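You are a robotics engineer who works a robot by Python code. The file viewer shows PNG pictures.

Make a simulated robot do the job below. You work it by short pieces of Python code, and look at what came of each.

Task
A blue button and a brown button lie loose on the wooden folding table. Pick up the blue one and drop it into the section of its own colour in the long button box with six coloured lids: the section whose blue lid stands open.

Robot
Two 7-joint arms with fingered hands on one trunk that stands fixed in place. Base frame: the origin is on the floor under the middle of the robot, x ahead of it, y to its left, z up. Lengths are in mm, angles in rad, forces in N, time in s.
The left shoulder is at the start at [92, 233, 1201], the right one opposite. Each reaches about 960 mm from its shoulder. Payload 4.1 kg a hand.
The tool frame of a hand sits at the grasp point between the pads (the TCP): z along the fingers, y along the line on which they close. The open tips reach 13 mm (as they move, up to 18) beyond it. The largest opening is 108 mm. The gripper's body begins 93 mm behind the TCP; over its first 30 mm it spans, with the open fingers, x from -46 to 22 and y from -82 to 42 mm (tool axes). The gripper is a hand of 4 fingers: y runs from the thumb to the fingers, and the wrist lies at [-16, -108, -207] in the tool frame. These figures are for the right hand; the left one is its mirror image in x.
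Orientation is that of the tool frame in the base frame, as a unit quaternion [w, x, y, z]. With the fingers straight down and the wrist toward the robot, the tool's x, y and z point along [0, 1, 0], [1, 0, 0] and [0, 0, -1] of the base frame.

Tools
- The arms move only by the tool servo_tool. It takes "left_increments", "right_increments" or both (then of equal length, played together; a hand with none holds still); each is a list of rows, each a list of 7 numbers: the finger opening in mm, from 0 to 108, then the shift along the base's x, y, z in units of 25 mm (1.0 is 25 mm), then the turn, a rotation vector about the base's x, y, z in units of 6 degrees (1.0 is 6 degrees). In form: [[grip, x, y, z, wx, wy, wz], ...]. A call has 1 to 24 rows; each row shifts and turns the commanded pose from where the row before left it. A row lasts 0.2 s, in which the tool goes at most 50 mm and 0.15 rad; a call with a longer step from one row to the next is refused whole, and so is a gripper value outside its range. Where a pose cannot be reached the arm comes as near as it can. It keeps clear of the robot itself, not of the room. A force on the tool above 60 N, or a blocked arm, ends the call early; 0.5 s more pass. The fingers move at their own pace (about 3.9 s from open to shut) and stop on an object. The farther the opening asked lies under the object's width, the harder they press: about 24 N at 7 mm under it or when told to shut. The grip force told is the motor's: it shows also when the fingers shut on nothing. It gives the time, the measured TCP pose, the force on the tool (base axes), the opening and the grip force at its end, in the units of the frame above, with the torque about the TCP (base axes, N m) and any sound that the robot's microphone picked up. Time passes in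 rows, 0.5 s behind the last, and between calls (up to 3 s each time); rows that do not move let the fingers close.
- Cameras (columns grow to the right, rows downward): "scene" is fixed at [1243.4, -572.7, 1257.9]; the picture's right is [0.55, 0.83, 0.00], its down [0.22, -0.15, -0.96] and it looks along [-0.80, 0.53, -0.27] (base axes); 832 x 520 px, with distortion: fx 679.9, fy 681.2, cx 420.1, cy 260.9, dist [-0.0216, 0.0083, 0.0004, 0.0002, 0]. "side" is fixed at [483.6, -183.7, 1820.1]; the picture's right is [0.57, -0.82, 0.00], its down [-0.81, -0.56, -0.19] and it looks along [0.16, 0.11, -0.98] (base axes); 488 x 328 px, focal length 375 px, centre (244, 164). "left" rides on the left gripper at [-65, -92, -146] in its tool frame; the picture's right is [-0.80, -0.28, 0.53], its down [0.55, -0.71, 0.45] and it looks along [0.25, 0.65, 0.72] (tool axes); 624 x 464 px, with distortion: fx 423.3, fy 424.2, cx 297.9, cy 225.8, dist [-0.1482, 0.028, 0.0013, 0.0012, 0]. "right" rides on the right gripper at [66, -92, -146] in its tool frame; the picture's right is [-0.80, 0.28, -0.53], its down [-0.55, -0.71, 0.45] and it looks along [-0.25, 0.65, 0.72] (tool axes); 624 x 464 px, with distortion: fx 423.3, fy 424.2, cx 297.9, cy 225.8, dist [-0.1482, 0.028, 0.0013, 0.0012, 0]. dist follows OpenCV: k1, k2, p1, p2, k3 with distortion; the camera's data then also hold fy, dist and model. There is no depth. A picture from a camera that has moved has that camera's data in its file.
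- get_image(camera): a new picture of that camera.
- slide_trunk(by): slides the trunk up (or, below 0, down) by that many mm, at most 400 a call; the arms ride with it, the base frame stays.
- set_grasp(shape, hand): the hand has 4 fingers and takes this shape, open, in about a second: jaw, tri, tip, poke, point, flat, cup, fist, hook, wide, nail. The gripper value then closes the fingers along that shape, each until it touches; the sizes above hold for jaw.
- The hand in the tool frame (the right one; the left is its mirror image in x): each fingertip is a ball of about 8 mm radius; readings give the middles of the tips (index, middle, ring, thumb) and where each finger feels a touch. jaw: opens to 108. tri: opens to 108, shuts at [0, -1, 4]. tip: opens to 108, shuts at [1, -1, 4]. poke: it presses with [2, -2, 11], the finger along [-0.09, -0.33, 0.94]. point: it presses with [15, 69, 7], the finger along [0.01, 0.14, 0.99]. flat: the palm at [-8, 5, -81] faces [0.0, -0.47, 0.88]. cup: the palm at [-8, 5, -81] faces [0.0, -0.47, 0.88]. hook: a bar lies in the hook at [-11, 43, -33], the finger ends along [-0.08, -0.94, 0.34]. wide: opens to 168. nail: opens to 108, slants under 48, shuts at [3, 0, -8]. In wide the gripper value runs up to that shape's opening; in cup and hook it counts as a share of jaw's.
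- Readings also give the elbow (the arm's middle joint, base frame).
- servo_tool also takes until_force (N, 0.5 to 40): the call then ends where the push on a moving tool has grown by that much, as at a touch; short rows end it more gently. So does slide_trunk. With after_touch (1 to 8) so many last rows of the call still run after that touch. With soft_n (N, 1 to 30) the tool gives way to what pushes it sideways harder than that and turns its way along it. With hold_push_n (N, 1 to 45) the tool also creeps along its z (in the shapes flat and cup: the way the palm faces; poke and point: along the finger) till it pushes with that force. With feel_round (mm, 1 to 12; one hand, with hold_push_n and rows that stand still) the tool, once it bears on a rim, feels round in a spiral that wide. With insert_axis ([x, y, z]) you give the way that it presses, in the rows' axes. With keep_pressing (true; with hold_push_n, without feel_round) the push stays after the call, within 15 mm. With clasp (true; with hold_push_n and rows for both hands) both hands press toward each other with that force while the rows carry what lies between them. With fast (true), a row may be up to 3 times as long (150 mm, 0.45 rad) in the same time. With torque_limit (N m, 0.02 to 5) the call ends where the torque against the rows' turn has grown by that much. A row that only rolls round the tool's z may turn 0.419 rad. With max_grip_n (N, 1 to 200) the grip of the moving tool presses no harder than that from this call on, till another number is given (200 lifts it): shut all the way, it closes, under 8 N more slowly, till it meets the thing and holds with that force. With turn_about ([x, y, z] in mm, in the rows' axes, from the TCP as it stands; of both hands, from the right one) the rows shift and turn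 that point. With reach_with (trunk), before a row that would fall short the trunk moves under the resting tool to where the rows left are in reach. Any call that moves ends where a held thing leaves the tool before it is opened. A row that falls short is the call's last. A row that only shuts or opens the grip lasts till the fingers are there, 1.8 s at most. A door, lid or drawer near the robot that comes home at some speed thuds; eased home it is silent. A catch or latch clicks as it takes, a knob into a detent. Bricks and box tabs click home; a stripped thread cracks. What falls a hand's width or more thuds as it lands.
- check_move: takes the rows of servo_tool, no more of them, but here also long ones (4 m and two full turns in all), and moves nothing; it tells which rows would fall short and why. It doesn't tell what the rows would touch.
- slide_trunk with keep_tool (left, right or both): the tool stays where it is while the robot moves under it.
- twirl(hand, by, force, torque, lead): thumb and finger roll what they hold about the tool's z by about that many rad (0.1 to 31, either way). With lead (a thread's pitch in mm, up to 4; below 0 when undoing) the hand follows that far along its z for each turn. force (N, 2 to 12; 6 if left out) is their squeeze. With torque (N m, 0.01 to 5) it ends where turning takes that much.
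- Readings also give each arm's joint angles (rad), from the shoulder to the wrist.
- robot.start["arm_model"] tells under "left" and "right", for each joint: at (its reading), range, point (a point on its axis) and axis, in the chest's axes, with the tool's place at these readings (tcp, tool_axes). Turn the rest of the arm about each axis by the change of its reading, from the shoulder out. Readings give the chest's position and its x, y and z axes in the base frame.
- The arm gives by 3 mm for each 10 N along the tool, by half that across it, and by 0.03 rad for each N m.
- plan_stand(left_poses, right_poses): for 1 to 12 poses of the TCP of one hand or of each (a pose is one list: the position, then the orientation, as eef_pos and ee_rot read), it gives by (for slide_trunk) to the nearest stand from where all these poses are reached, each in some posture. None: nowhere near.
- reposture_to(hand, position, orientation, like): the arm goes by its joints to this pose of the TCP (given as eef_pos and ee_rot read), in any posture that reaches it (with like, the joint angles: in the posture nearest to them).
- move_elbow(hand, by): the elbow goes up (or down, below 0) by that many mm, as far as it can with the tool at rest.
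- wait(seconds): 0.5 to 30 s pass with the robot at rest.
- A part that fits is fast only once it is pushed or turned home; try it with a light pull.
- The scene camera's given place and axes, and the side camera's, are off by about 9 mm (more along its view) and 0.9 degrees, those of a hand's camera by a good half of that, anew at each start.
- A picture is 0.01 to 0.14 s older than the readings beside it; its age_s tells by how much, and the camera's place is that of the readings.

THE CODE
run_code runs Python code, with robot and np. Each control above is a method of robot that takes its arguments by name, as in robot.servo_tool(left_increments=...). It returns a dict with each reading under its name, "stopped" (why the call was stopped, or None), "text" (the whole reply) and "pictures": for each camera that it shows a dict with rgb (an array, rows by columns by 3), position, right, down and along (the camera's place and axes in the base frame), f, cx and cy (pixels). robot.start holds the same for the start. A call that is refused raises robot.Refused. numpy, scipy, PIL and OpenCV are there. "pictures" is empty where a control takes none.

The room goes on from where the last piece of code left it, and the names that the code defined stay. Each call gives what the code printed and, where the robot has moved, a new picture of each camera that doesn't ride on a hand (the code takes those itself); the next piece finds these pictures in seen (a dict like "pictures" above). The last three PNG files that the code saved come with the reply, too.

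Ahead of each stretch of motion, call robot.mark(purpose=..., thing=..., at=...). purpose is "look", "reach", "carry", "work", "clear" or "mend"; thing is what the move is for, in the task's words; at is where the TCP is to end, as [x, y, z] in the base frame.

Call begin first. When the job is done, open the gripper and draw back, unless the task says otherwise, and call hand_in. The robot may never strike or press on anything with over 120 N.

Request:
begin()

```text
The code runs in /workdir/runs/start0.
clock: 0.0
left_eef_pos: [624.4, 128.6, 1173.4]
left_ee_rot: [-0.001, 0.707, 0.707, 0.0]
left_contact_force: [-1.0, 0.6, 0.3]
left_ft_torque: [-0.02, -0.01, 0.01]
left_finger_gap: 107.9
left_grip_force: 0.1
left_shape: jaw
left_fingertips: [[-8.9, 61.4, 4.2], [10.3, 61.9, 4.4], [28.0, 61.6, -0.2], [7.6, -60.7, 2.1]]
left_joint angles: [1.536, 0.983, -0.866, 1.726, -1.908, 1.662, -2.145]
left_elbow: [402.1, 443.8, 1275.8]
right_eef_pos: [494.8, -359.0, 1197.2]
right_ee_rot: [-0.001, 0.707, 0.707, 0.0]
right_contact_force: [-0.4, 0.2, 0.1]
right_ft_torque: [0.01, -0.02, 0.01]
right_finger_gap: 108.0
right_grip_force: 0.2
right_shape: jaw
right_fingertips: [[9.0, 60.5, 4.0], [-10.2, 61.8, 3.8], [-28.0, 61.1, -0.7], [-6.9, -60.6, 2.7]]
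right_joint angles: [0.906, 1.613, -0.227, 1.977, -1.583, 1.578, -2.492]
right_elbow: [184.9, -602.4, 1260.8]
trunk travel left (down, up): [-688.0, 252.0]
chest position: [4.5, -1.6, 1180.0]
chest axes: [[1.0, -0.0002, -0.0037], [0.0002, 1.0, 0.001], [0.0037, -0.001, 1.0]]
at 0 s; pictures: scene, side
```

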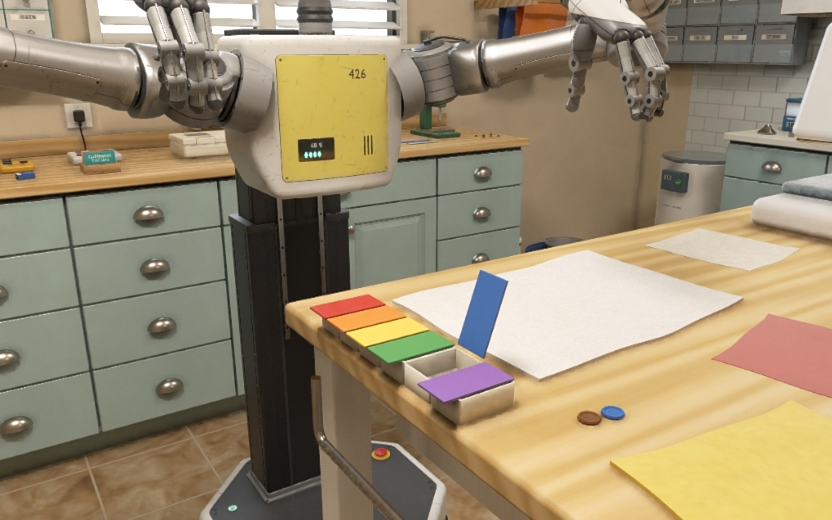

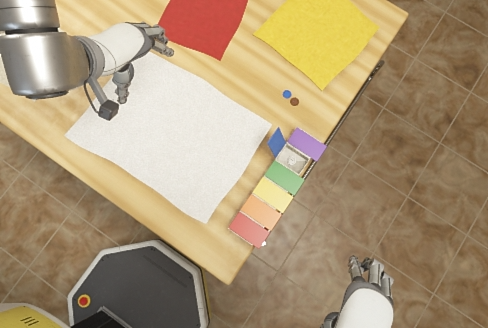

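```python
import cv2
from PIL import Image
print(robot.start.keys())
P=robot.start['pictures']
for k,v in P.items():
    print(k,{a:b for a,b in v.items() if a!='rgb'})
def crop(p,box,s,name):
    im=Image.fromarray(np.array(p['rgb']).astype(np.uint8)).crop(box)
    im=im.resize((im.width*s,im.height*s),Image.BICUBIC); im.save(name)
crop(P['scene'],(380,250,660,450),4,'a.png')
crop(P['side'],(220,70,350,260),6,'b.png')
r=robot.get_image(camera='left')
print(r.keys())
L0=r['pictures']['left']
Image.fromarray(L0['rgb']).save('c.png')
print({a:b for a,b in L0.items() if a!='rgb'})
print(robot.start['arm_model'])
```

```text
dict_keys(['stopped', 'text', 'clock', 'left_eef_pos', 'left_ee_rot', 'left_contact_force', 'left_ft_torque', 'left_finger_gap', 'left_grip_force', 'left_shape', 'left_fingertips', 'left_joint angles', 'left_elbow', 'right_eef_pos', 'right_ee_rot', 'right_contact_force', 'right_ft_torque', 'right_finger_gap', 'right_grip_force', 'right_shape', 'right_fingertips', 'right_joint angles', 'right_elbow', 'trunk travel left (down, up)', 'chest position', 'chest axes', 'pictures', 'arm_model'])
scene {'position': array([1243.4, -572.7, 1257.9]), 'right': array([0.553 , 0.8332, 0.    ]), 'down': array([ 0.2221, -0.1474, -0.9638]), 'along': array([-0.803 ,  0.533 , -0.2666]), 'f': 679.9, 'cx': 420.1, 'cy': 260.9, 'fy': 681.2, 'dist': array([-0.0216,  0.0083,  0.0004,  0.0002,  0.    ]), 'model': 'radial', 'age_s': 0.075}
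right {'position': array([ 401.8, -292.9, 1344.5]), 'right': array([ 0.2827, -0.7979,  0.5325]), 'down': array([-0.7071, -0.5484, -0.4464]), 'along': array([ 0.6482, -0.2504, -0.7191]), 'f': 423.3, 'cx': 297.9, 'cy': 225.8, 'fy': 424.2, 'dist': array([-0.1482,  0.028 ,  0.0013,  0.0012,  0.    ]), 'model': 'radial', 'age_s': 0.035}
left {'position': array([ 533.3,   63.9, 1318.7]), 'right': array([-0.2848, -0.7971, -0.5325]), 'down': array([-0.7061,  0.5501, -0.4459]), 'along': array([ 0.6484,  0.249 , -0.7195]), 'f': 423.3, 'cx': 297.9, 'cy': 225.8, 'fy': 424.2, 'dist': array([-0.1482,  0.028 ,  0.0013,  0.0012,  0.    ]), 'model': 'radial', 'age_s': 0.041}
side {'position': array([ 483.6, -183.7, 1820.1]), 'right': array([ 0.5696, -0.8219,  0.    ]), 'down': array([-0.8068, -0.5591, -0.1912]), 'along': array([ 0.1571,  0.1089, -0.9816]), 'f': 374.8, 'cx': 244.0, 'cy': 164.0, 'age_s': 0.096}
dict_keys(['stopped', 'text', 'taken', 'pictures'])
{'position': array([ 533.3,   63.9, 1318.7]), 'right': array([-0.2848, -0.7971, -0.5325]), 'down': array([-0.7061,  0.5501, -0.4459]), 'along': array([ 0.6484,  0.249 , -0.7195]), 'f': 423.3, 'cx': 297.9, 'cy': 225.8, 'fy': 424.2, 'dist': array([-0.1482,  0.028 ,  0.0013,  0.0012,  0.    ]), 'model': 'radial', 'age_s': 0.041}
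{'left': {'at': [1.53641, 0.98297, -0.86481, 1.72631, -1.90817, 1.66173, -2.14518], 'range': [[-1.15192, 2.96706], [-0.40143, 2.56563], [-2.56563, 2.56563], [0.03491, 2.51327], [-2.86234, 2.86234], [-2.00713, 2.00713], [-3.00197, 3.00197]], 'point': [[65.6, 166.8, 0.4], [87.2, 234.2, 20.5], [176.2, 304.4, 39.2], [399.6, 444.5, 96.6], [465.8, 371.5, 146.2], [506.4, 148.5, 203.1], [539.8, 148.4, 159.4]], 'axis': [[0.0011, -0.9556, -0.2946], [0.0308, -0.2944, 0.9552], [-0.7746, -0.611, -0.1634], [0.3864, -0.2527, -0.887], [-0.3747, 0.8358, -0.4013], [0.6674, 0.5436, 0.5091], [-0.6069, 0.0009, 0.7948]], 'slides': [False, False, False, False, False, False, False], 'tcp': [615.9, 132.1, -3.1], 'tool_axes': [[0.0002, 1.0, -0.0009], [1.0, -0.0002, 0.0064], [0.0064, -0.0009, -1.0]]}, 'right': {'at': [0.906, 1.61268, -0.22724, 1.97676, -1.58249, 1.5776, -2.49146], 'range': [[-1.15192, 2.96706], [-0.40143, 2.56563], [-2.56563, 2.56563], [0.03491, 2.51327], [-2.86234, 2.86234], [-2.00713, 2.00713], [-3.00197, 3.00197]], 'point': [[65.6, -164.5, 0.7], [82.7, -235.6, 8.8], [105.7, -347.1, 24.5], [183.7, -599.4, 79.8], [265.5, -560.5, 142.7], [375.2, -372.7, 228.2], [408.6, -372.7, 184.5]], 'axis': [[-0.0011, -0.9551, 0.2964], [-0.6141, -0.2333, -0.754], [0.2004, -0.9701, 0.137], [-0.6054, -0.0127, 0.7958], [0.6285, 0.6059, 0.4878], [-0.4812, 0.7956, -0.3681], [0.6068, -0.0007, -0.7949]], 'slides': [False, False, False, False, False, False, False], 'tcp': [484.7, -356.7, 21.9], 'tool_axes': [[-0.0002, 1.0, -0.0011], [1.0, 0.0002, 0.0063], [0.0063, -0.0011, -1.0]]}}
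at 0 s; pictures: a.png, b.png, c.png
```

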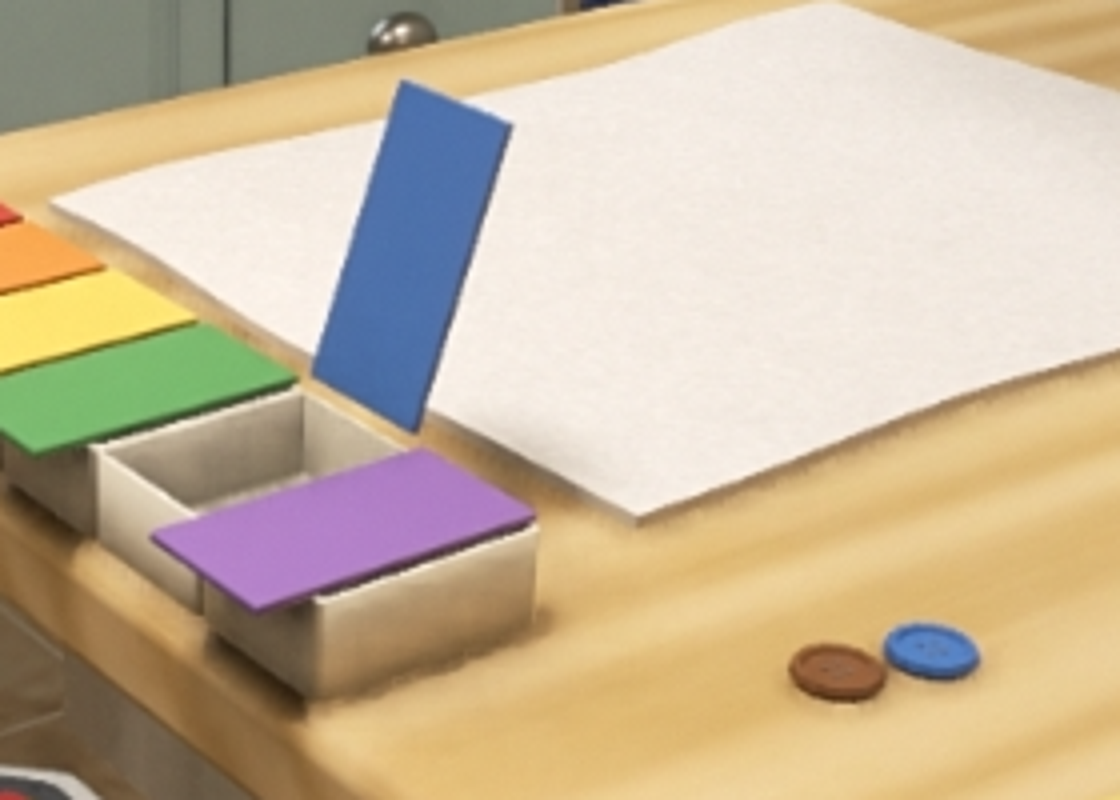

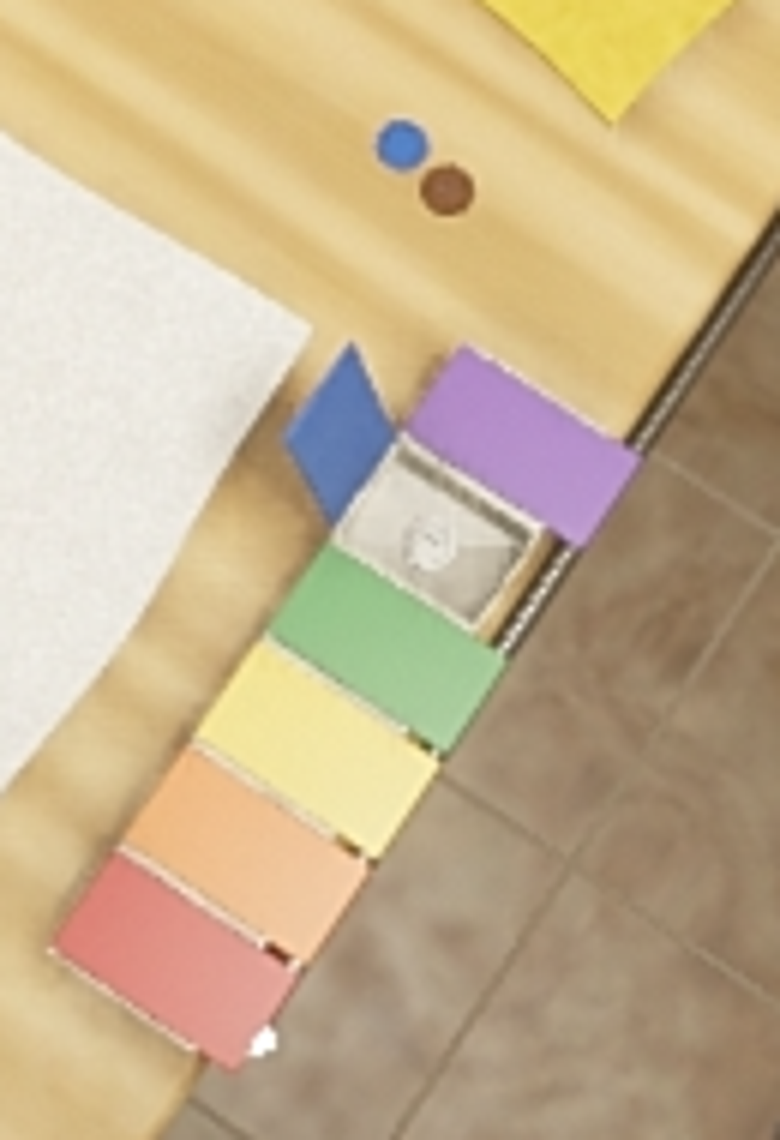

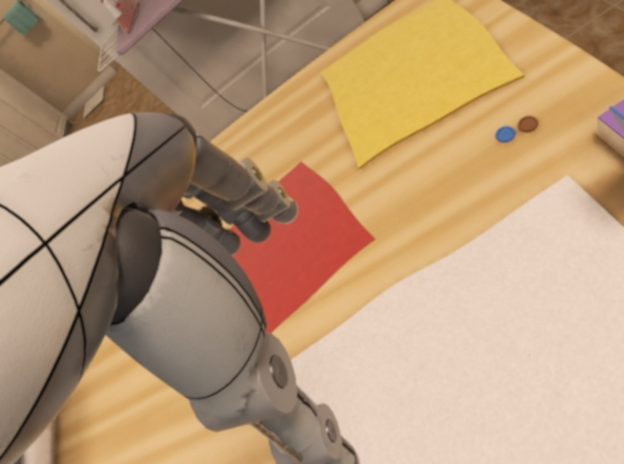

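```python
R0=robot.get_image(camera='right')['pictures']['right']
Image.fromarray(R0['rgb']).resize((1248,928),Image.BICUBIC).save('a.png')
crop(L0,(440,40,624,220),5,'b.png')
def ray(p,u,v):
    K=np.array([[p['f'],0,p['cx']],[0,p.get('fy',p['f']),p['cy']],[0,0,1]])
    d=np.array(p.get('dist',np.zeros(5)),float)
    x,y=cv2.undistortPointsIter(np.array([[[u,v]]],float),K,d,None,None,(3,100,1e-9))[0,0]
    w=x*np.array(p['right'])+y*np.array(p['down'])+np.array(p['along'])
    return np.array(p['position'],float),w/np.linalg.norm(w)
def proj(p,X):
    X=np.atleast_2d(np.array(X,float))-p['position']
    c=np.stack([X@p['right'],X@p['down'],X@p['along']],1)
    K=np.array([[p['f'],0,p['cx']],[0,p.get('fy',p['f']),p['cy']],[0,0,1]])
    d=np.array(p.get('dist',np.zeros(5)),float)
    return cv2.projectPoints(c,np.zeros(3),np.zeros(3),K,d)[0][:,0]
def tri(obs):
    A=np.zeros((3,3));b=np.zeros(3);rs=[ray(*o) for o in obs]
    for o,w in rs:
        M=np.eye(3)-np.outer(w,w);A+=M;b+=M@o
    X=np.linalg.solve(A,b)
    return X.round(1),[round(float(np.linalg.norm(np.cross(X-o,w))),1) for o,w in rs]
def onz(p,u,v,z):
    o,w=ray(p,u,v);return o+w*(z-o[2])/w[2]
S=P['scene'];T=P['side']
sc=lambda x,y:(S,380+x/4-.5,250+y/4-.5)
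sd=lambda x,y:(T,220+x/6-.5,70+y/6-.5)
print('blue',tri([sc(932,649),sd(402,145)]),tri([sc(932,649),sd(402,145),(L0,505,134)]))
print('brown',tri([sc(838,670),sd(447,189)]),tri([sc(838,670),sd(447,189),(L0,528,123.5)]))
print('white corner',tri([sc(638,516),sd(312,326)]),tri([sc(638,516),sd(312,326),(L0,568,176)]))
print('lidtop',tri([sc(403,80),sd(284,440)]),tri([sc(513,125),sd(352,342)]))
print('purple',tri([sc(152,537),sd(581,549)]),tri([sc(255,610),sd(641,457)]),tri([sc(535,515),sd(462,346)]),tri([sc(420,447),sd(405,430)]))
print('rim',tri([sc(98,447),sd(474,629)]),tri([sc(300,385),sd(335,538)]))
```

```text
blue (array([835.3, -69.8, 929.5]), [0.5, 0.5]) (array([832.6, -65.6, 924.3]), [2.6, 5.7, 5.6])
brown (array([829.4, -96.4, 929.1]), [0.2, 0.2]) (array([826.9, -92.1, 923.8]), [2.6, 5.8, 5.7])
white corner (array([745.8, -84.5, 935. ]), [1.0, 1.0]) (array([743. , -79.6, 929.9]), [3.3, 6.0, 6.1])
lidtop (array([ 672.4, -112.2, 1046. ]), [0.7, 0.7]) (array([ 717.2, -111.2, 1044.1]), [0.0, 0.0])
purple (array([ 722.6, -226.3,  957.4]), [3.2, 3.2]) (array([ 767.4, -226. ,  956.4]), [3.6, 3.6]) (array([ 766.1, -140.8,  958. ]), [0.9, 0.9]) (array([ 722.9, -142.2,  961.4]), [2.0, 2.0])
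rim (array([ 671.6, -209.6,  959. ]), [3.7, 3.7]) (array([ 671.1, -143.8,  961.5]), [2.0, 2.0])
at 0 s; pictures: a.png, b.png
```

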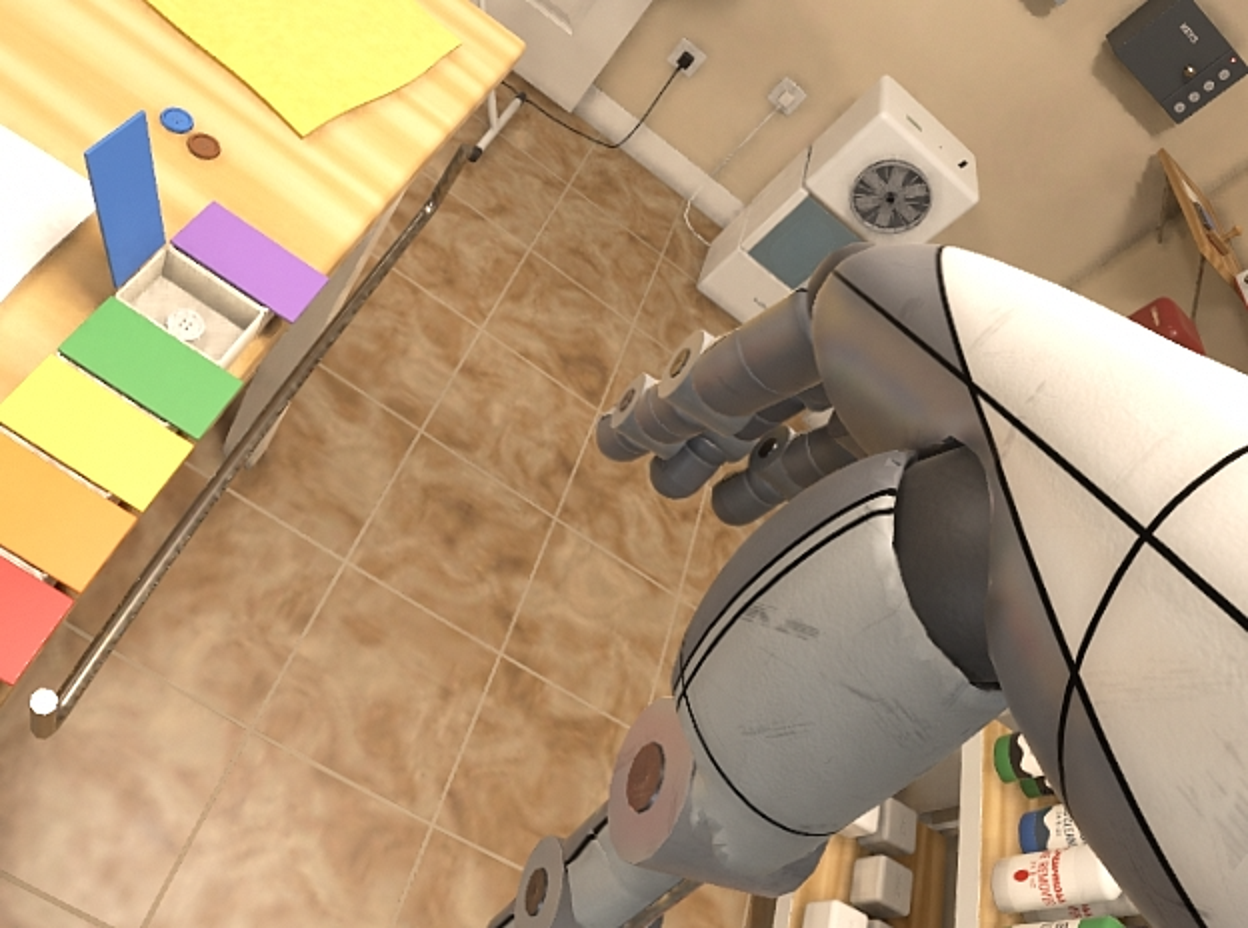

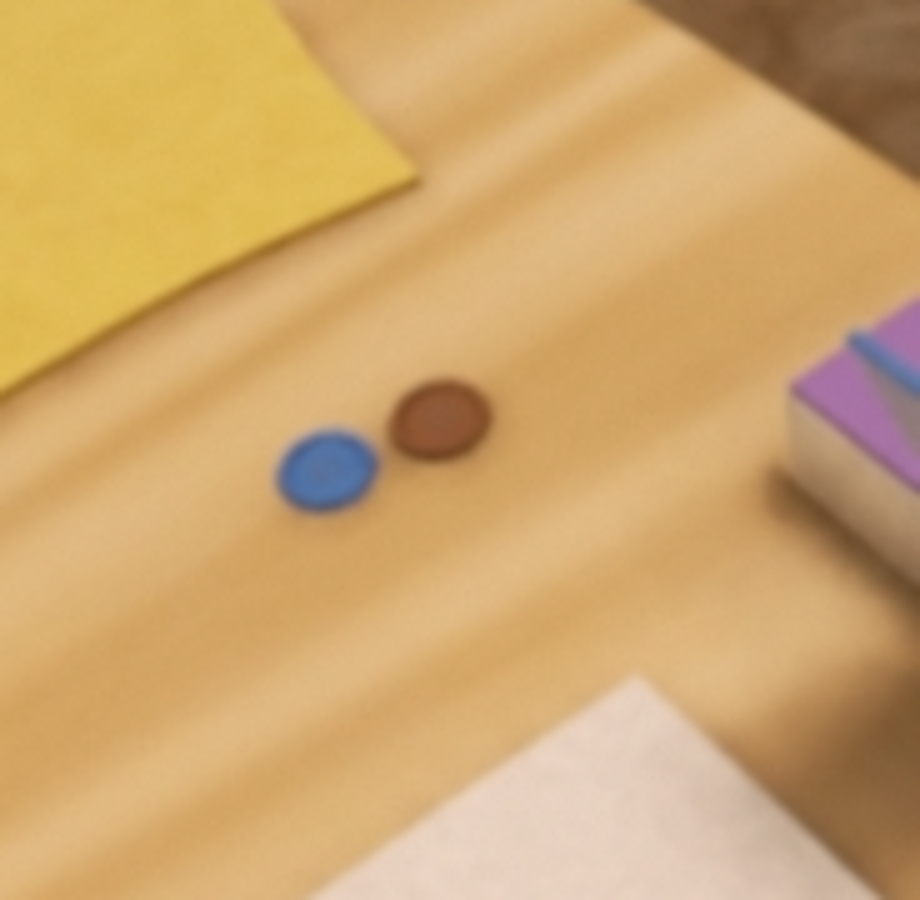

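```python
from scipy.optimize import least_squares
from scipy.spatial.transform import Rotation as Rot
rr=lambda x,y:(R0,x/2-.5,y/2-.5)
ll=lambda x,y:(L0,440+x/5-.5,40+y/5-.5)
S['n']='scene';T['n']='side';L0['n']='left';R0['n']='right'
OBS={
'blue':[sc(932,648),sd(402,145),ll(327,470),rr(176.5,120)],
'brown':[sc(838,669),sd(447,189),ll(440,419),rr(203.5,146)],
'white':[sc(638,514),sd(312,326),ll(638,675)],
'yellow':[(S,610.5,461),sd(612,124),ll(420,177),rr(303,135)],
'lidA':[sc(403,80),sd(284,440),rr(85,153)],
'lidB':[sc(513,125),sd(352,342),rr(144,111),ll(850,335)],
'purA':[sc(152,537),sd(581,549),rr(292,321)],
'purB':[sc(255,607),sd(641,457),rr(328,277)],
'purC':[sc(535,514),sd(462,346),rr(214,201),ll(792,385)],
'purD':[sc(420,447),sd(405,430),rr(172,241)],
'rimA':[sc(98,447),sd(474,629),rr(222,369)],
'rimB':[sc(300,385),sd(335,538),rr(116,293)],
'rimC':[sd(545,527),rr(269,311)],
'rimD':[sd(400,434),rr(167,243)],
}
names=['scene','side','left','right']
def adj(p,c):
    q=dict(p);B=np.stack([p['right'],p['down'],p['along']],1)
    q['position']=p['position']+B@c[:3];B2=B@Rot.from_rotvec(c[3:]).as_matrix()
    q['right'],q['down'],q['along']=B2.T;return q
def BA(OBS):
    ks=list(OBS);X0=np.concatenate([tri(OBS[k])[0] for k in ks])
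    def f(x):
        C=dict(zip(names,x[:24].reshape(4,6)));X=x[24:].reshape(-1,3);r=[]
        for n in names:
            s=1 if n in('scene','side') else .55
            r+=list(C[n][:3]/(s*np.array([5,5,8])))+list(C[n][3:]/(s*np.radians(.55)))
        for k,Xk in zip(ks,X):
            for p,u,v in OBS[k]:
                r+=list((proj(adj(p,C[p['n']]),Xk)[0]-[u,v])/.7)
        return np.array(r)
    s=least_squares(f,np.concatenate([np.zeros(24),X0]),x_scale='jac')
    cov=np.linalg.inv(s.jac.T@s.jac);sd_=np.sqrt(np.diag(cov))[24:].reshape(-1,3)
    C=dict(zip(names,s.x[:24].reshape(4,6)));X=dict(zip(ks,s.x[24:].reshape(-1,3)))
    print('cost',s.cost,len(s.fun)-len(s.x))
    for n in names:print(n,C[n][:3].round(1),np.degrees(C[n][3:]).round(2))
    for k,e in zip(ks,sd_):print(k,X[k].round(1),e.round(1))
    return C,X
C,X=BA(OBS)
p0=np.array(robot.start['right_eef_pos'])
def row(g,d,w=(0,0,0)):return [g,*(np.array(d)/25),*(np.array(w)/6)]
b=X['blue']
a1=np.array([b[0]-20,b[1]-15,1090]);a2=np.array([b[0],b[1],925]);a3=np.array([b[0],b[1],1000]);a4=np.array([696,-176,1000]);a5=np.array([696,-176,960])
print(robot.check_move(right_increments=[row(32,a1-p0,(0,0,-8)),row(32,a2-a1),row(32,a3-a2),row(32,a4-a3,(0,0,8)),row(32,a5-a4)])['text'])
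```

```text
cost 21.675899290475652 48
scene [ 4.1 11.1 10.5] [-1.66  0.03  0.08]
side [ 0.3  0.4 -1.7] [-0.26  0.12  0.16]
left [ 0.2 -0.1 -5.3] [-0.03  0.06 -0.07]
right [ 1.6 -1.4 -1.8] [0.08 0.21 0.34]
blue [843.6 -71.9 901.3] [3.7 2.8 4.5]
brown [837.6 -98.9 901.3] [3.7 2.8 4.5]
white [753.1 -86.3 904.5] [3.4 2.7 4.6]
yellow [ 902.4 -141.4  902.6] [3.9 2.8 4.3]
lidA [ 678.9 -112.6 1013.4] [3.  2.6 3.9]
lidB [ 724.7 -112.4 1012.8] [3.  2.6 3.8]
purA [ 730.  -229.3  929. ] [3.2 2.6 4.1]
purB [ 774.6 -229.4  930. ] [3.4 2.6 4. ]
purC [ 774.6 -143.2  929.5] [3.3 2.7 4.2]
purD [ 729.4 -144.2  930.4] [3.2 2.7 4.3]
rimA [ 676.9 -213.5  927.3] [3.1 2.6 4.2]
rimB [ 677.2 -144.4  929.4] [3.1 2.7 4.4]
rimC [ 730.2 -213.4  925.1] [4.2 2.7 5.8]
rimD [ 727.8 -142.4  928.1] [4.  2.9 5.6]
every row is in reach
right fingertips at the last pose, as now bent (base frame): [[754.0, -166.0, 958.0], [755.0, -185.0, 958.0], [755.0, -203.0, 962.0], [632.0, -182.0, 960.0]]
at 0 s; pictures: scene, side
```

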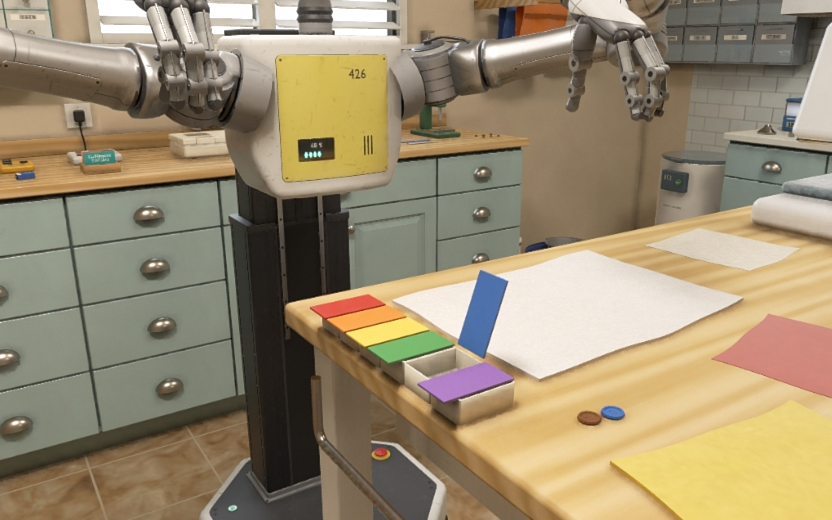

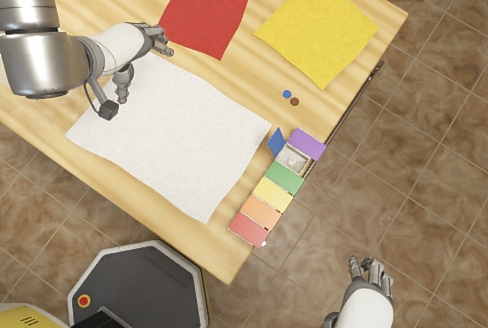

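```python
def bez(pts,t):
    pts=[np.array(p,float) for p in pts]
    while len(pts)>1: pts=[a*(1-t)+b*t for a,b in zip(pts,pts[1:])]
    return pts[0]
def path(pts,n,g,w=(0,0,0)):
    tt=np.linspace(0,1,400);Q=np.array([bez(pts,t) for t in tt])
    s=np.r_[0,np.cumsum(np.linalg.norm(np.diff(Q,axis=0),axis=1))];s/=s[-1]
    u=(1-np.cos(np.linspace(0,np.pi,n+1)))/2
    W=np.array([bez(pts,t) for t in np.interp(u,s,tt)])
    return [[float(v) for v in row(g,W[i+1]-W[i],np.array(w)*(u[i+1]-u[i]))] for i in range(n)],W
h1=np.array([842,-73,1000.])
rows,W=path([p0,[680,-220,1170],[835,-80,1120],h1],20,33,(0,0,-10))
print(W.round(0),np.linalg.norm(np.diff(W,axis=0),axis=1).max())
print(robot.check_move(right_increments=rows+[row(33,(3,1,-50)),row(33,(0,0,-60))])['text'])
```

```text
[[ 495. -359. 1197.]
 [ 497. -357. 1197.]
 [ 505. -351. 1196.]
 [ 517. -342. 1194.]
 [ 534. -329. 1191.]
 [ 555. -313. 1187.]
 [ 579. -294. 1183.]
 [ 606. -273. 1177.]
 [ 635. -250. 1170.]
 [ 665. -225. 1161.]
 [ 695. -200. 1150.]
 [ 725. -175. 1138.]
 [ 753. -151. 1124.]
 [ 779. -129. 1107.]
 [ 801. -110. 1088.]
 [ 818.  -94. 1068.]
 [ 831.  -84. 1047.]
 [ 838.  -77. 1028.]
 [ 841.  -74. 1013.]
 [ 842.  -73. 1003.]
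 [ 842.  -73. 1000.]] 40.739633654458345
every row is in reach
right fingertips at the last pose, as now bent (base frame): [[904.0, -73.0, 888.0], [902.0, -92.0, 888.0], [899.0, -109.0, 892.0], [781.0, -67.0, 890.0]]
at 0 s; pictures: scene, side
```

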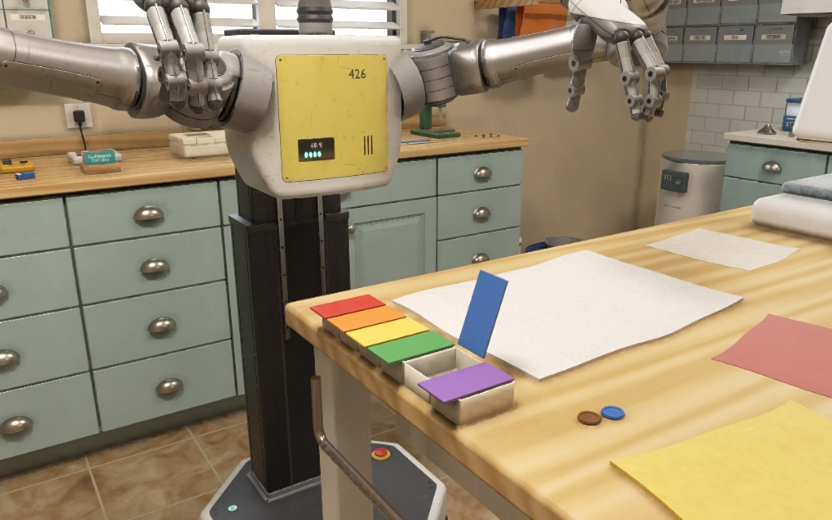

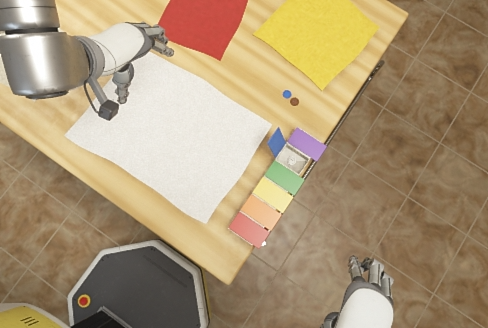

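```python
robot.mark(purpose='reach',thing='blue button',at=[842,-73,1000])
r=robot.set_grasp(shape='nail',hand='right')
r=robot.servo_tool(right_increments=rows)
print(r['text'])
r1=r
R1=robot.get_image(camera='right')['pictures']['right'];R1['n']='right'
L1=robot.get_image(camera='left')['pictures']['left'];L1['n']='left'
Image.fromarray(R1['rgb']).resize((1248,928),Image.BICUBIC).save('a.png')
Image.fromarray(L1['rgb']).resize((1248,928),Image.BICUBIC).save('b.png')
for k in X:print(k,(proj(adj(R1,C['right']),X[k])[0]+.5)*2)
```

```text
clock: 6.5
left_eef_pos: [625.0, 132.1, 1173.2]
left_ee_rot: [-0.001, 0.707, 0.707, 0.0]
left_contact_force: [0.6, 0.2, 0.1]
left_ft_torque: [0.03, -0.01, 0.03]
left_finger_gap: 107.9
left_grip_force: 0.2
left_shape: jaw
left_fingertips: [[-8.9, 61.4, 4.2], [10.3, 61.9, 4.4], [28.0, 61.6, -0.2], [7.6, -60.7, 2.1]]
left_joint angles: [1.538, 0.984, -0.864, 1.731, -1.906, 1.665, -2.143]
left_elbow: [404.2, 444.4, 1277.2]
right_eef_pos: [839.4, -73.0, 1001.7]
right_ee_rot: [-0.002, 0.764, 0.646, -0.002]
right_contact_force: [-0.5, 0.0, -0.9]
right_ft_torque: [0.05, 0.02, -0.01]
right_finger_gap: 33.8
right_grip_force: 0.1
right_shape: nail
right_fingertips: [[1.0, 24.4, -7.7], [-10.3, -4.1, -51.4], [-26.0, -6.6, -59.7], [0.4, -25.5, -8.9]]
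right_joint angles: [1.407, 0.464, -0.831, 0.881, -2.374, 1.347, -2.368]
right_elbow: [468.4, -285.1, 1171.2]
right joints allow a turn about the tool's z of: [0.698, -0.524]
trunk travel left (down, up): [-688.0, 252.0]
chest position: [6.3, 1.7, 1182.5]
chest axes: [[1.0, 0.0, -0.0052], [0.0, 1.0, -0.0004], [0.0052, 0.0004, 1.0]]
blue [418.93737397 709.87326711]
brown [491.4579138  754.56479066]
white [ 392.70312552 1041.9119515 ]
yellow [628.66115865 617.10887826]
lidA [ 716.82125305 1809.97823901]
lidB [ 724.98344235 1296.68036458]
purA [ 844.44475475 1187.77809939]
purB [ 850.59303345 1032.4110337 ]
purC [632.12447233 997.79576429]
purD [ 615.56274731 1181.18182705]
rimA [ 794.84086183 1407.98463741]
rimB [ 585.50550329 1429.64054219]
rimC [ 797.58991556 1183.95936181]
rimD [ 604.16016779 1185.9089048 ]
at 7 s; pictures: scene, side, a.png, b.png
```

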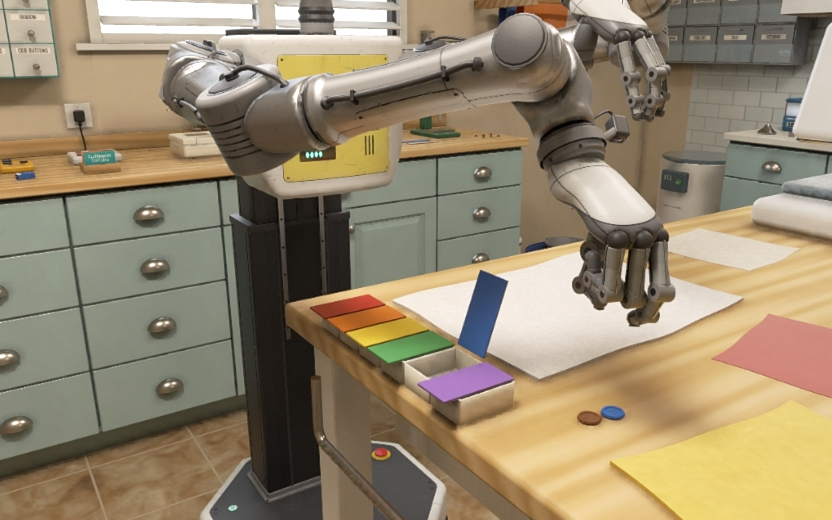

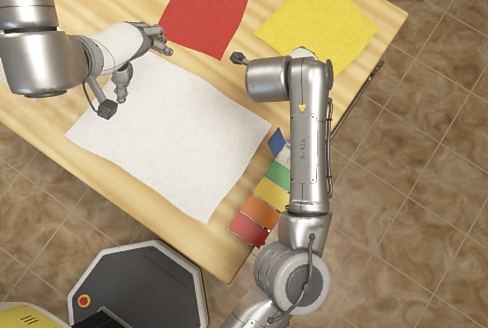

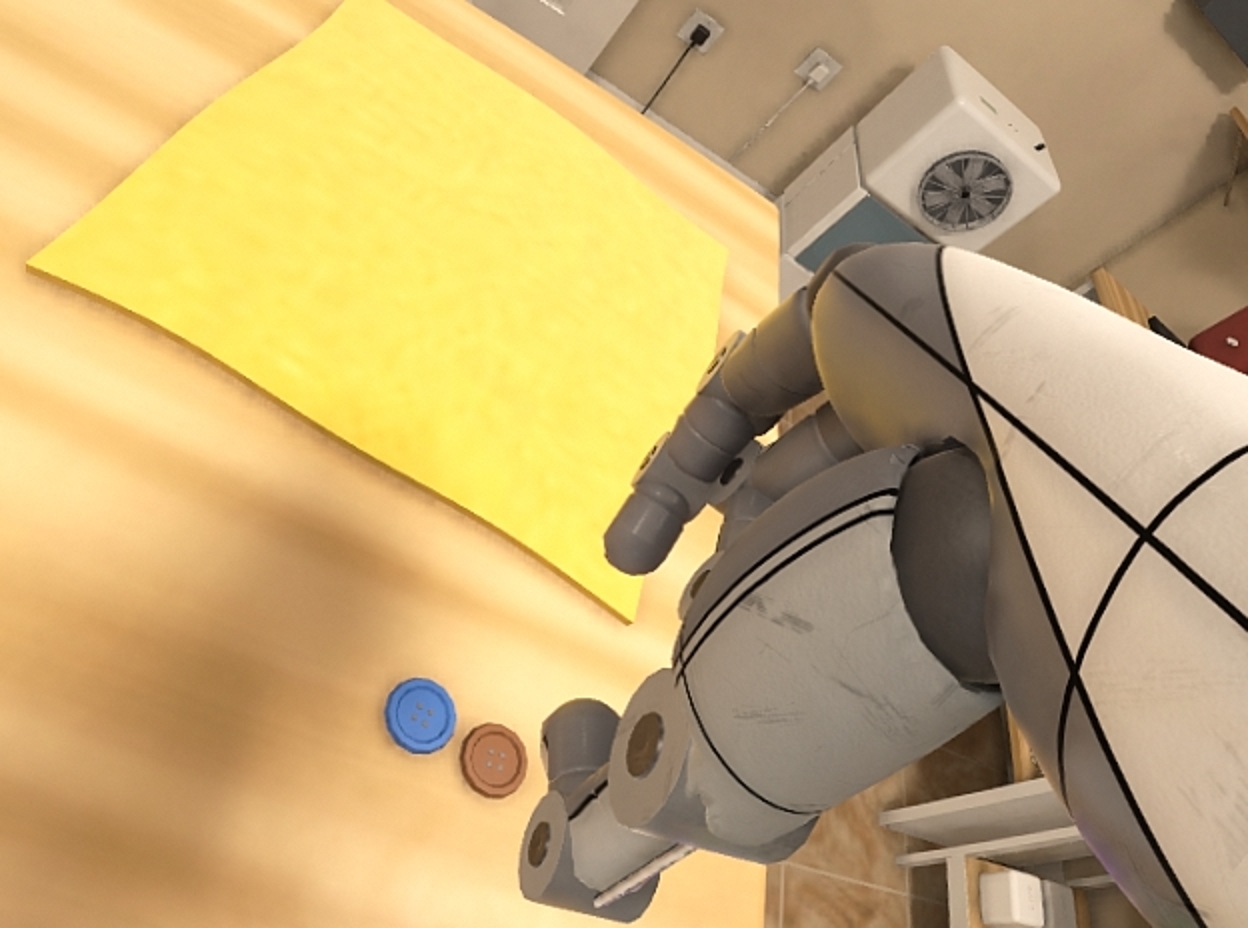

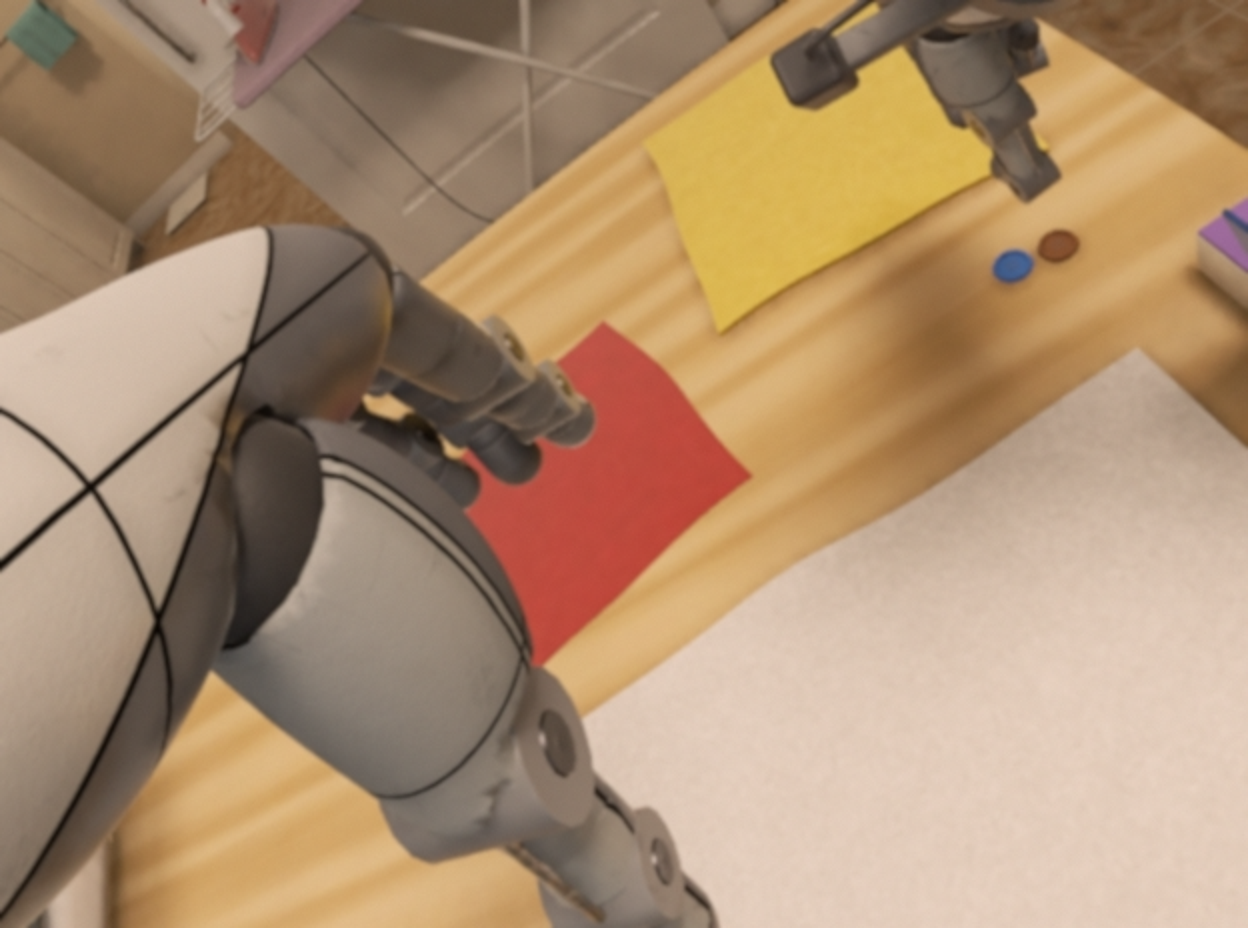

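```python
def Rm(r):
    q=r['right_ee_rot'];return Rot.from_quat([q[1],q[2],q[3],q[0]]).as_matrix()
def tips(r):return np.array(r['right_eef_pos'])+np.array(r['right_fingertips'])@Rm(r).T
r1f=lambda x,y:(R1,x/2-.5,y/2-.5)
OBS['blue'].append(r1f(420,715));OBS['brown'].append(r1f(493.5,760));OBS['yellow'].append(r1f(632,621))
C,X=BA(OBS)
def overlay(p,r,box,s,name,extra=()):
    im=np.array(Image.fromarray(p['rgb']).crop(box).resize(((box[2]-box[0])*s,(box[3]-box[1])*s),Image.BICUBIC))
    for q,col in((p,(255,0,0)),(adj(p,C[p['n']]),(0,255,0))):
        for t in tips(r)[[0,3]]:
            w=t-q['position'];w/=np.linalg.norm(w);e1=np.cross(w,[0,0,1]);e1/=np.linalg.norm(e1);e2=np.cross(w,e1)
            a=np.linspace(0,2*np.pi,40)
            uv=(proj(q,t+8*(np.outer(np.cos(a),e1)+np.outer(np.sin(a),e2)))+.5-box[:2])*s
            cv2.polylines(im,[uv.round().astype(np.int32)],True,col,1)
    for E in extra:
        uv=(proj(adj(p,C[p['n']]),E)+.5-box[:2])*s
        cv2.polylines(im,[uv.round().astype(np.int32)],True,(255,0,255),1)
    Image.fromarray(im).save(name)
def circ(c,rad):
    a=np.linspace(0,2*np.pi,40);return c+rad*np.stack([np.cos(a),np.sin(a),0*a],1)
overlay(R1,r1,(170,210,390,440),5,'a.png',[circ(X['blue'],11.5),circ(X['brown'],11.5)])
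print(tips(r1))
overlay(dict(seen['scene'],n='scene'),r1,(540,220,700,440),5,'b.png',[circ(X['blue'],11.5)])
```

```text
cost 21.94572176629044 54
scene [ 4.1 10.5 13.2] [-1.62  0.02  0.05]
side [ 0.5  0.4 -0.8] [-0.28  0.1   0.13]
left [ 0.3 -0.1 -5.9] [-0.03  0.08 -0.08]
right [ 1.5 -1.7 -1. ] [0.11 0.16 0.32]
blue [842.3 -71.9 902.7] [2.4 2.4 3.1]
brown [836.3 -99.  902.7] [2.4 2.4 3. ]
white [752.1 -86.4 905.9] [2.4 2.4 3.1]
yellow [ 901.1 -141.5  904.1] [2.3 2.5 2.9]
lidA [ 678.3 -112.9 1014.4] [2.4 2.4 2.9]
lidB [ 724.  -112.5 1013.8] [2.3 2.4 2.8]
purA [ 729.2 -229.   930.3] [2.6 2.5 2.8]
purB [ 773.7 -229.1  931.3] [2.5 2.5 2.8]
purC [ 773.7 -143.2  930.9] [2.4 2.5 2.9]
purD [ 728.7 -144.2  931.8] [2.5 2.5 2.9]
rimA [ 676.4 -213.3  928.6] [2.6 2.5 2.8]
rimB [ 676.6 -144.5  930.8] [2.6 2.5 2.9]
rimC [ 729.4 -213.2  926.6] [3.6 2.6 4.7]
rimD [ 727.  -142.4  929.5] [3.4 2.8 4.5]
[[ 863.6698048   -76.07307586 1009.26192963]
 [ 833.93472858  -82.49950211 1053.12713552]
 [ 828.90680306  -97.5695055  1061.44849134]
 [ 814.37173683  -68.37139358 1010.74334259]]
at 7 s; pictures: a.png, b.png
```

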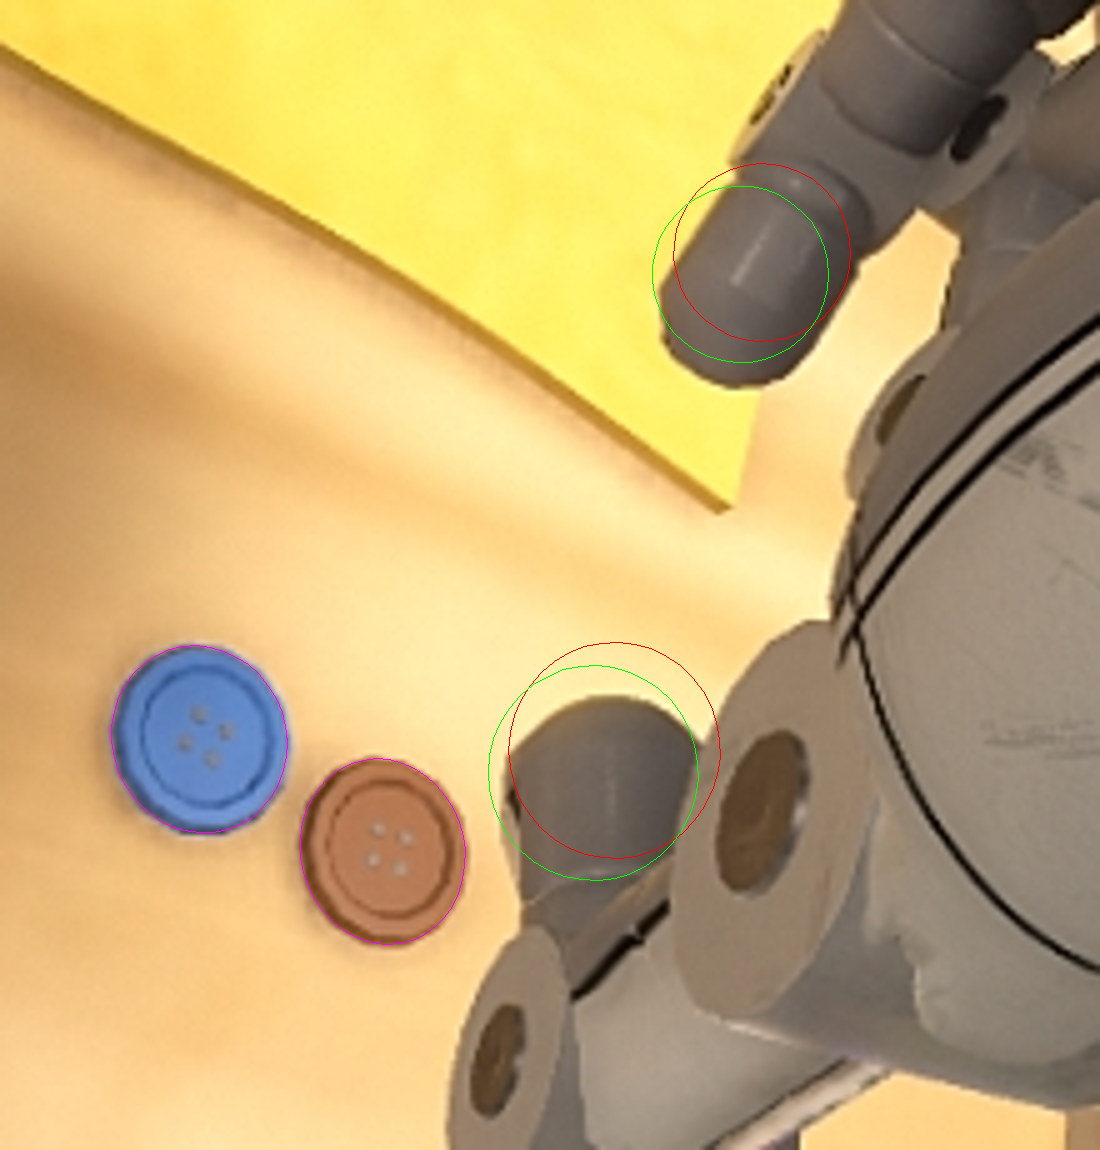

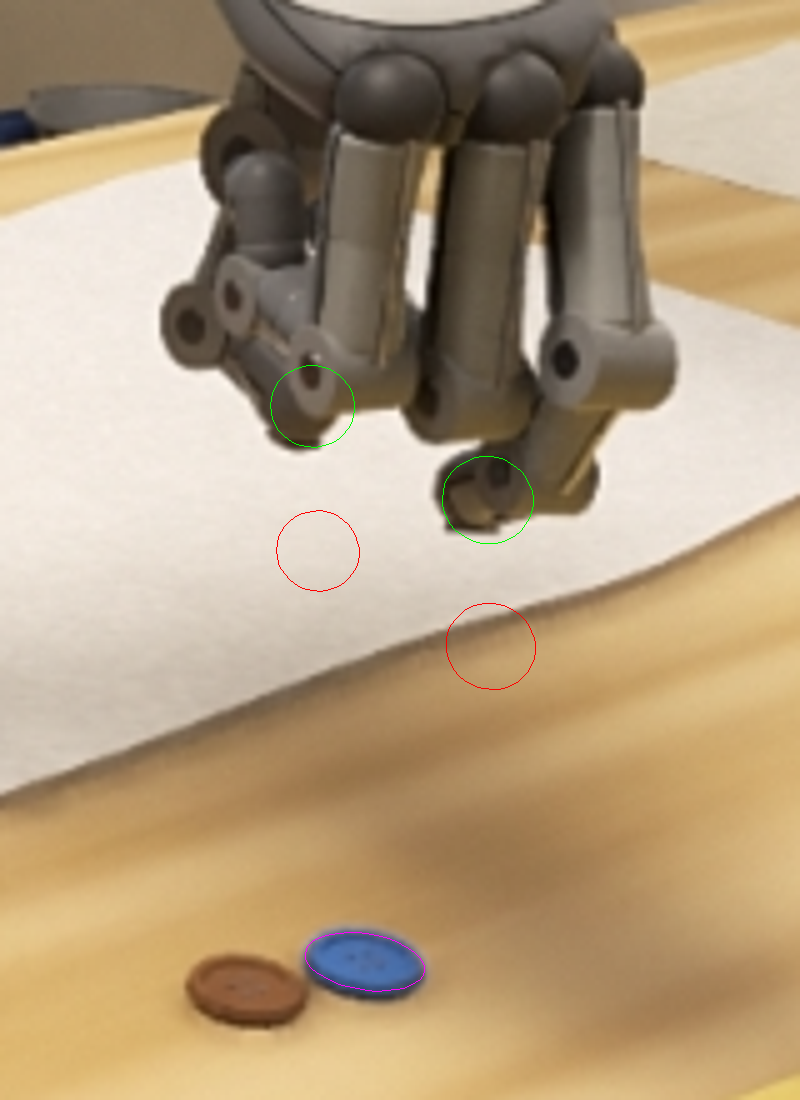

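```python
t=tips(r1)
FIX=[(t[0],(R1,170+745/5-.5,210+304/5-.5),1.5),(t[3],(R1,170+608/5-.5,210+800/5-.5),1.5),
     (t[0],(S,540+478/5-.5,220+492/5-.5),1.),(t[3],(S,540+301/5-.5,220+406/5-.5),1.)]
def BA(OBS):
    ks=list(OBS);X0=np.concatenate([tri(OBS[k])[0] for k in ks])
    def f(x):
        C=dict(zip(names,x[:24].reshape(4,6)));X=x[24:].reshape(-1,3);r=[]
        for n in names:
            s=1 if n in('scene','side') else .55
            r+=list(C[n][:3]/(s*np.array([5,5,8])))+list(C[n][3:]/(s*np.radians(.55)))
        for k,Xk in zip(ks,X):
            for p,u,v in OBS[k]:
                r+=list((proj(adj(p,C[p['n']]),Xk)[0]-[u,v])/.7)
        for Xk,(p,u,v),e in FIX:r+=list((proj(adj(p,C[p['n']]),Xk)[0]-[u,v])/e)
        return np.array(r)
    s=least_squares(f,np.concatenate([np.zeros(24),X0]),x_scale='jac')
    cov=np.linalg.inv(s.jac.T@s.jac);sd_=np.sqrt(np.diag(cov))[24:].reshape(-1,3)
    C=dict(zip(names,s.x[:24].reshape(4,6)));X=dict(zip(ks,s.x[24:].reshape(-1,3)))
    print('cost',s.cost,len(s.fun)-len(s.x))
    for n in names:print(n,C[n][:3].round(1),np.degrees(C[n][3:]).round(2))
    for k,e in zip(ks,sd_):print(k,X[k].round(1),e.round(1))
    return C,X
C,X=BA(OBS)
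overlay(R1,r1,(170,210,390,440),5,'a.png',[circ(X['blue'],11.5),circ(X['brown'],11.5)])
```

```text
cost 24.05262742215926 62
scene [ 4.9 11.4 12.4] [-1.59  0.1   0.04]
side [ 0.4 -0.4 -0.3] [-0.2   0.12  0.16]
left [-0.5 -0.5 -4.3] [ 0.01  0.03 -0.09]
right [ 0.4 -4.  -0.5] [0.06 0.25 0.3 ]
blue [844.3 -70.9 902.4] [0.7 0.8 1. ]
brown [838.3 -98.  902.4] [0.8 0.8 0.9]
white [754.  -85.3 905.7] [1.  1.  1.1]
yellow [ 903.  -140.6  903.9] [0.8 0.9 0.9]
lidA [ 680.1 -111.7 1014.2] [1. 1. 1.]
lidB [ 725.7 -111.4 1013.6] [0.9 0.9 0.9]
purA [ 731.1 -228.   930.1] [1.2 1.1 1.1]
purB [ 775.6 -228.1  931.1] [1.2 1.1 1. ]
purC [ 775.6 -142.2  930.6] [0.9 0.9 0.9]
purD [ 730.5 -143.1  931.5] [1.1 1.1 1. ]
rimA [ 678.2 -212.2  928.4] [1.2 1.1 1.2]
rimB [ 678.5 -143.4  930.5] [1.1 1.1 1.1]
rimC [ 731.2 -212.1  926.5] [2.9 1.3 4. ]
rimD [ 728.9 -141.4  929.3] [2.6 1.6 3.7]
at 7 s; pictures: a.png
```

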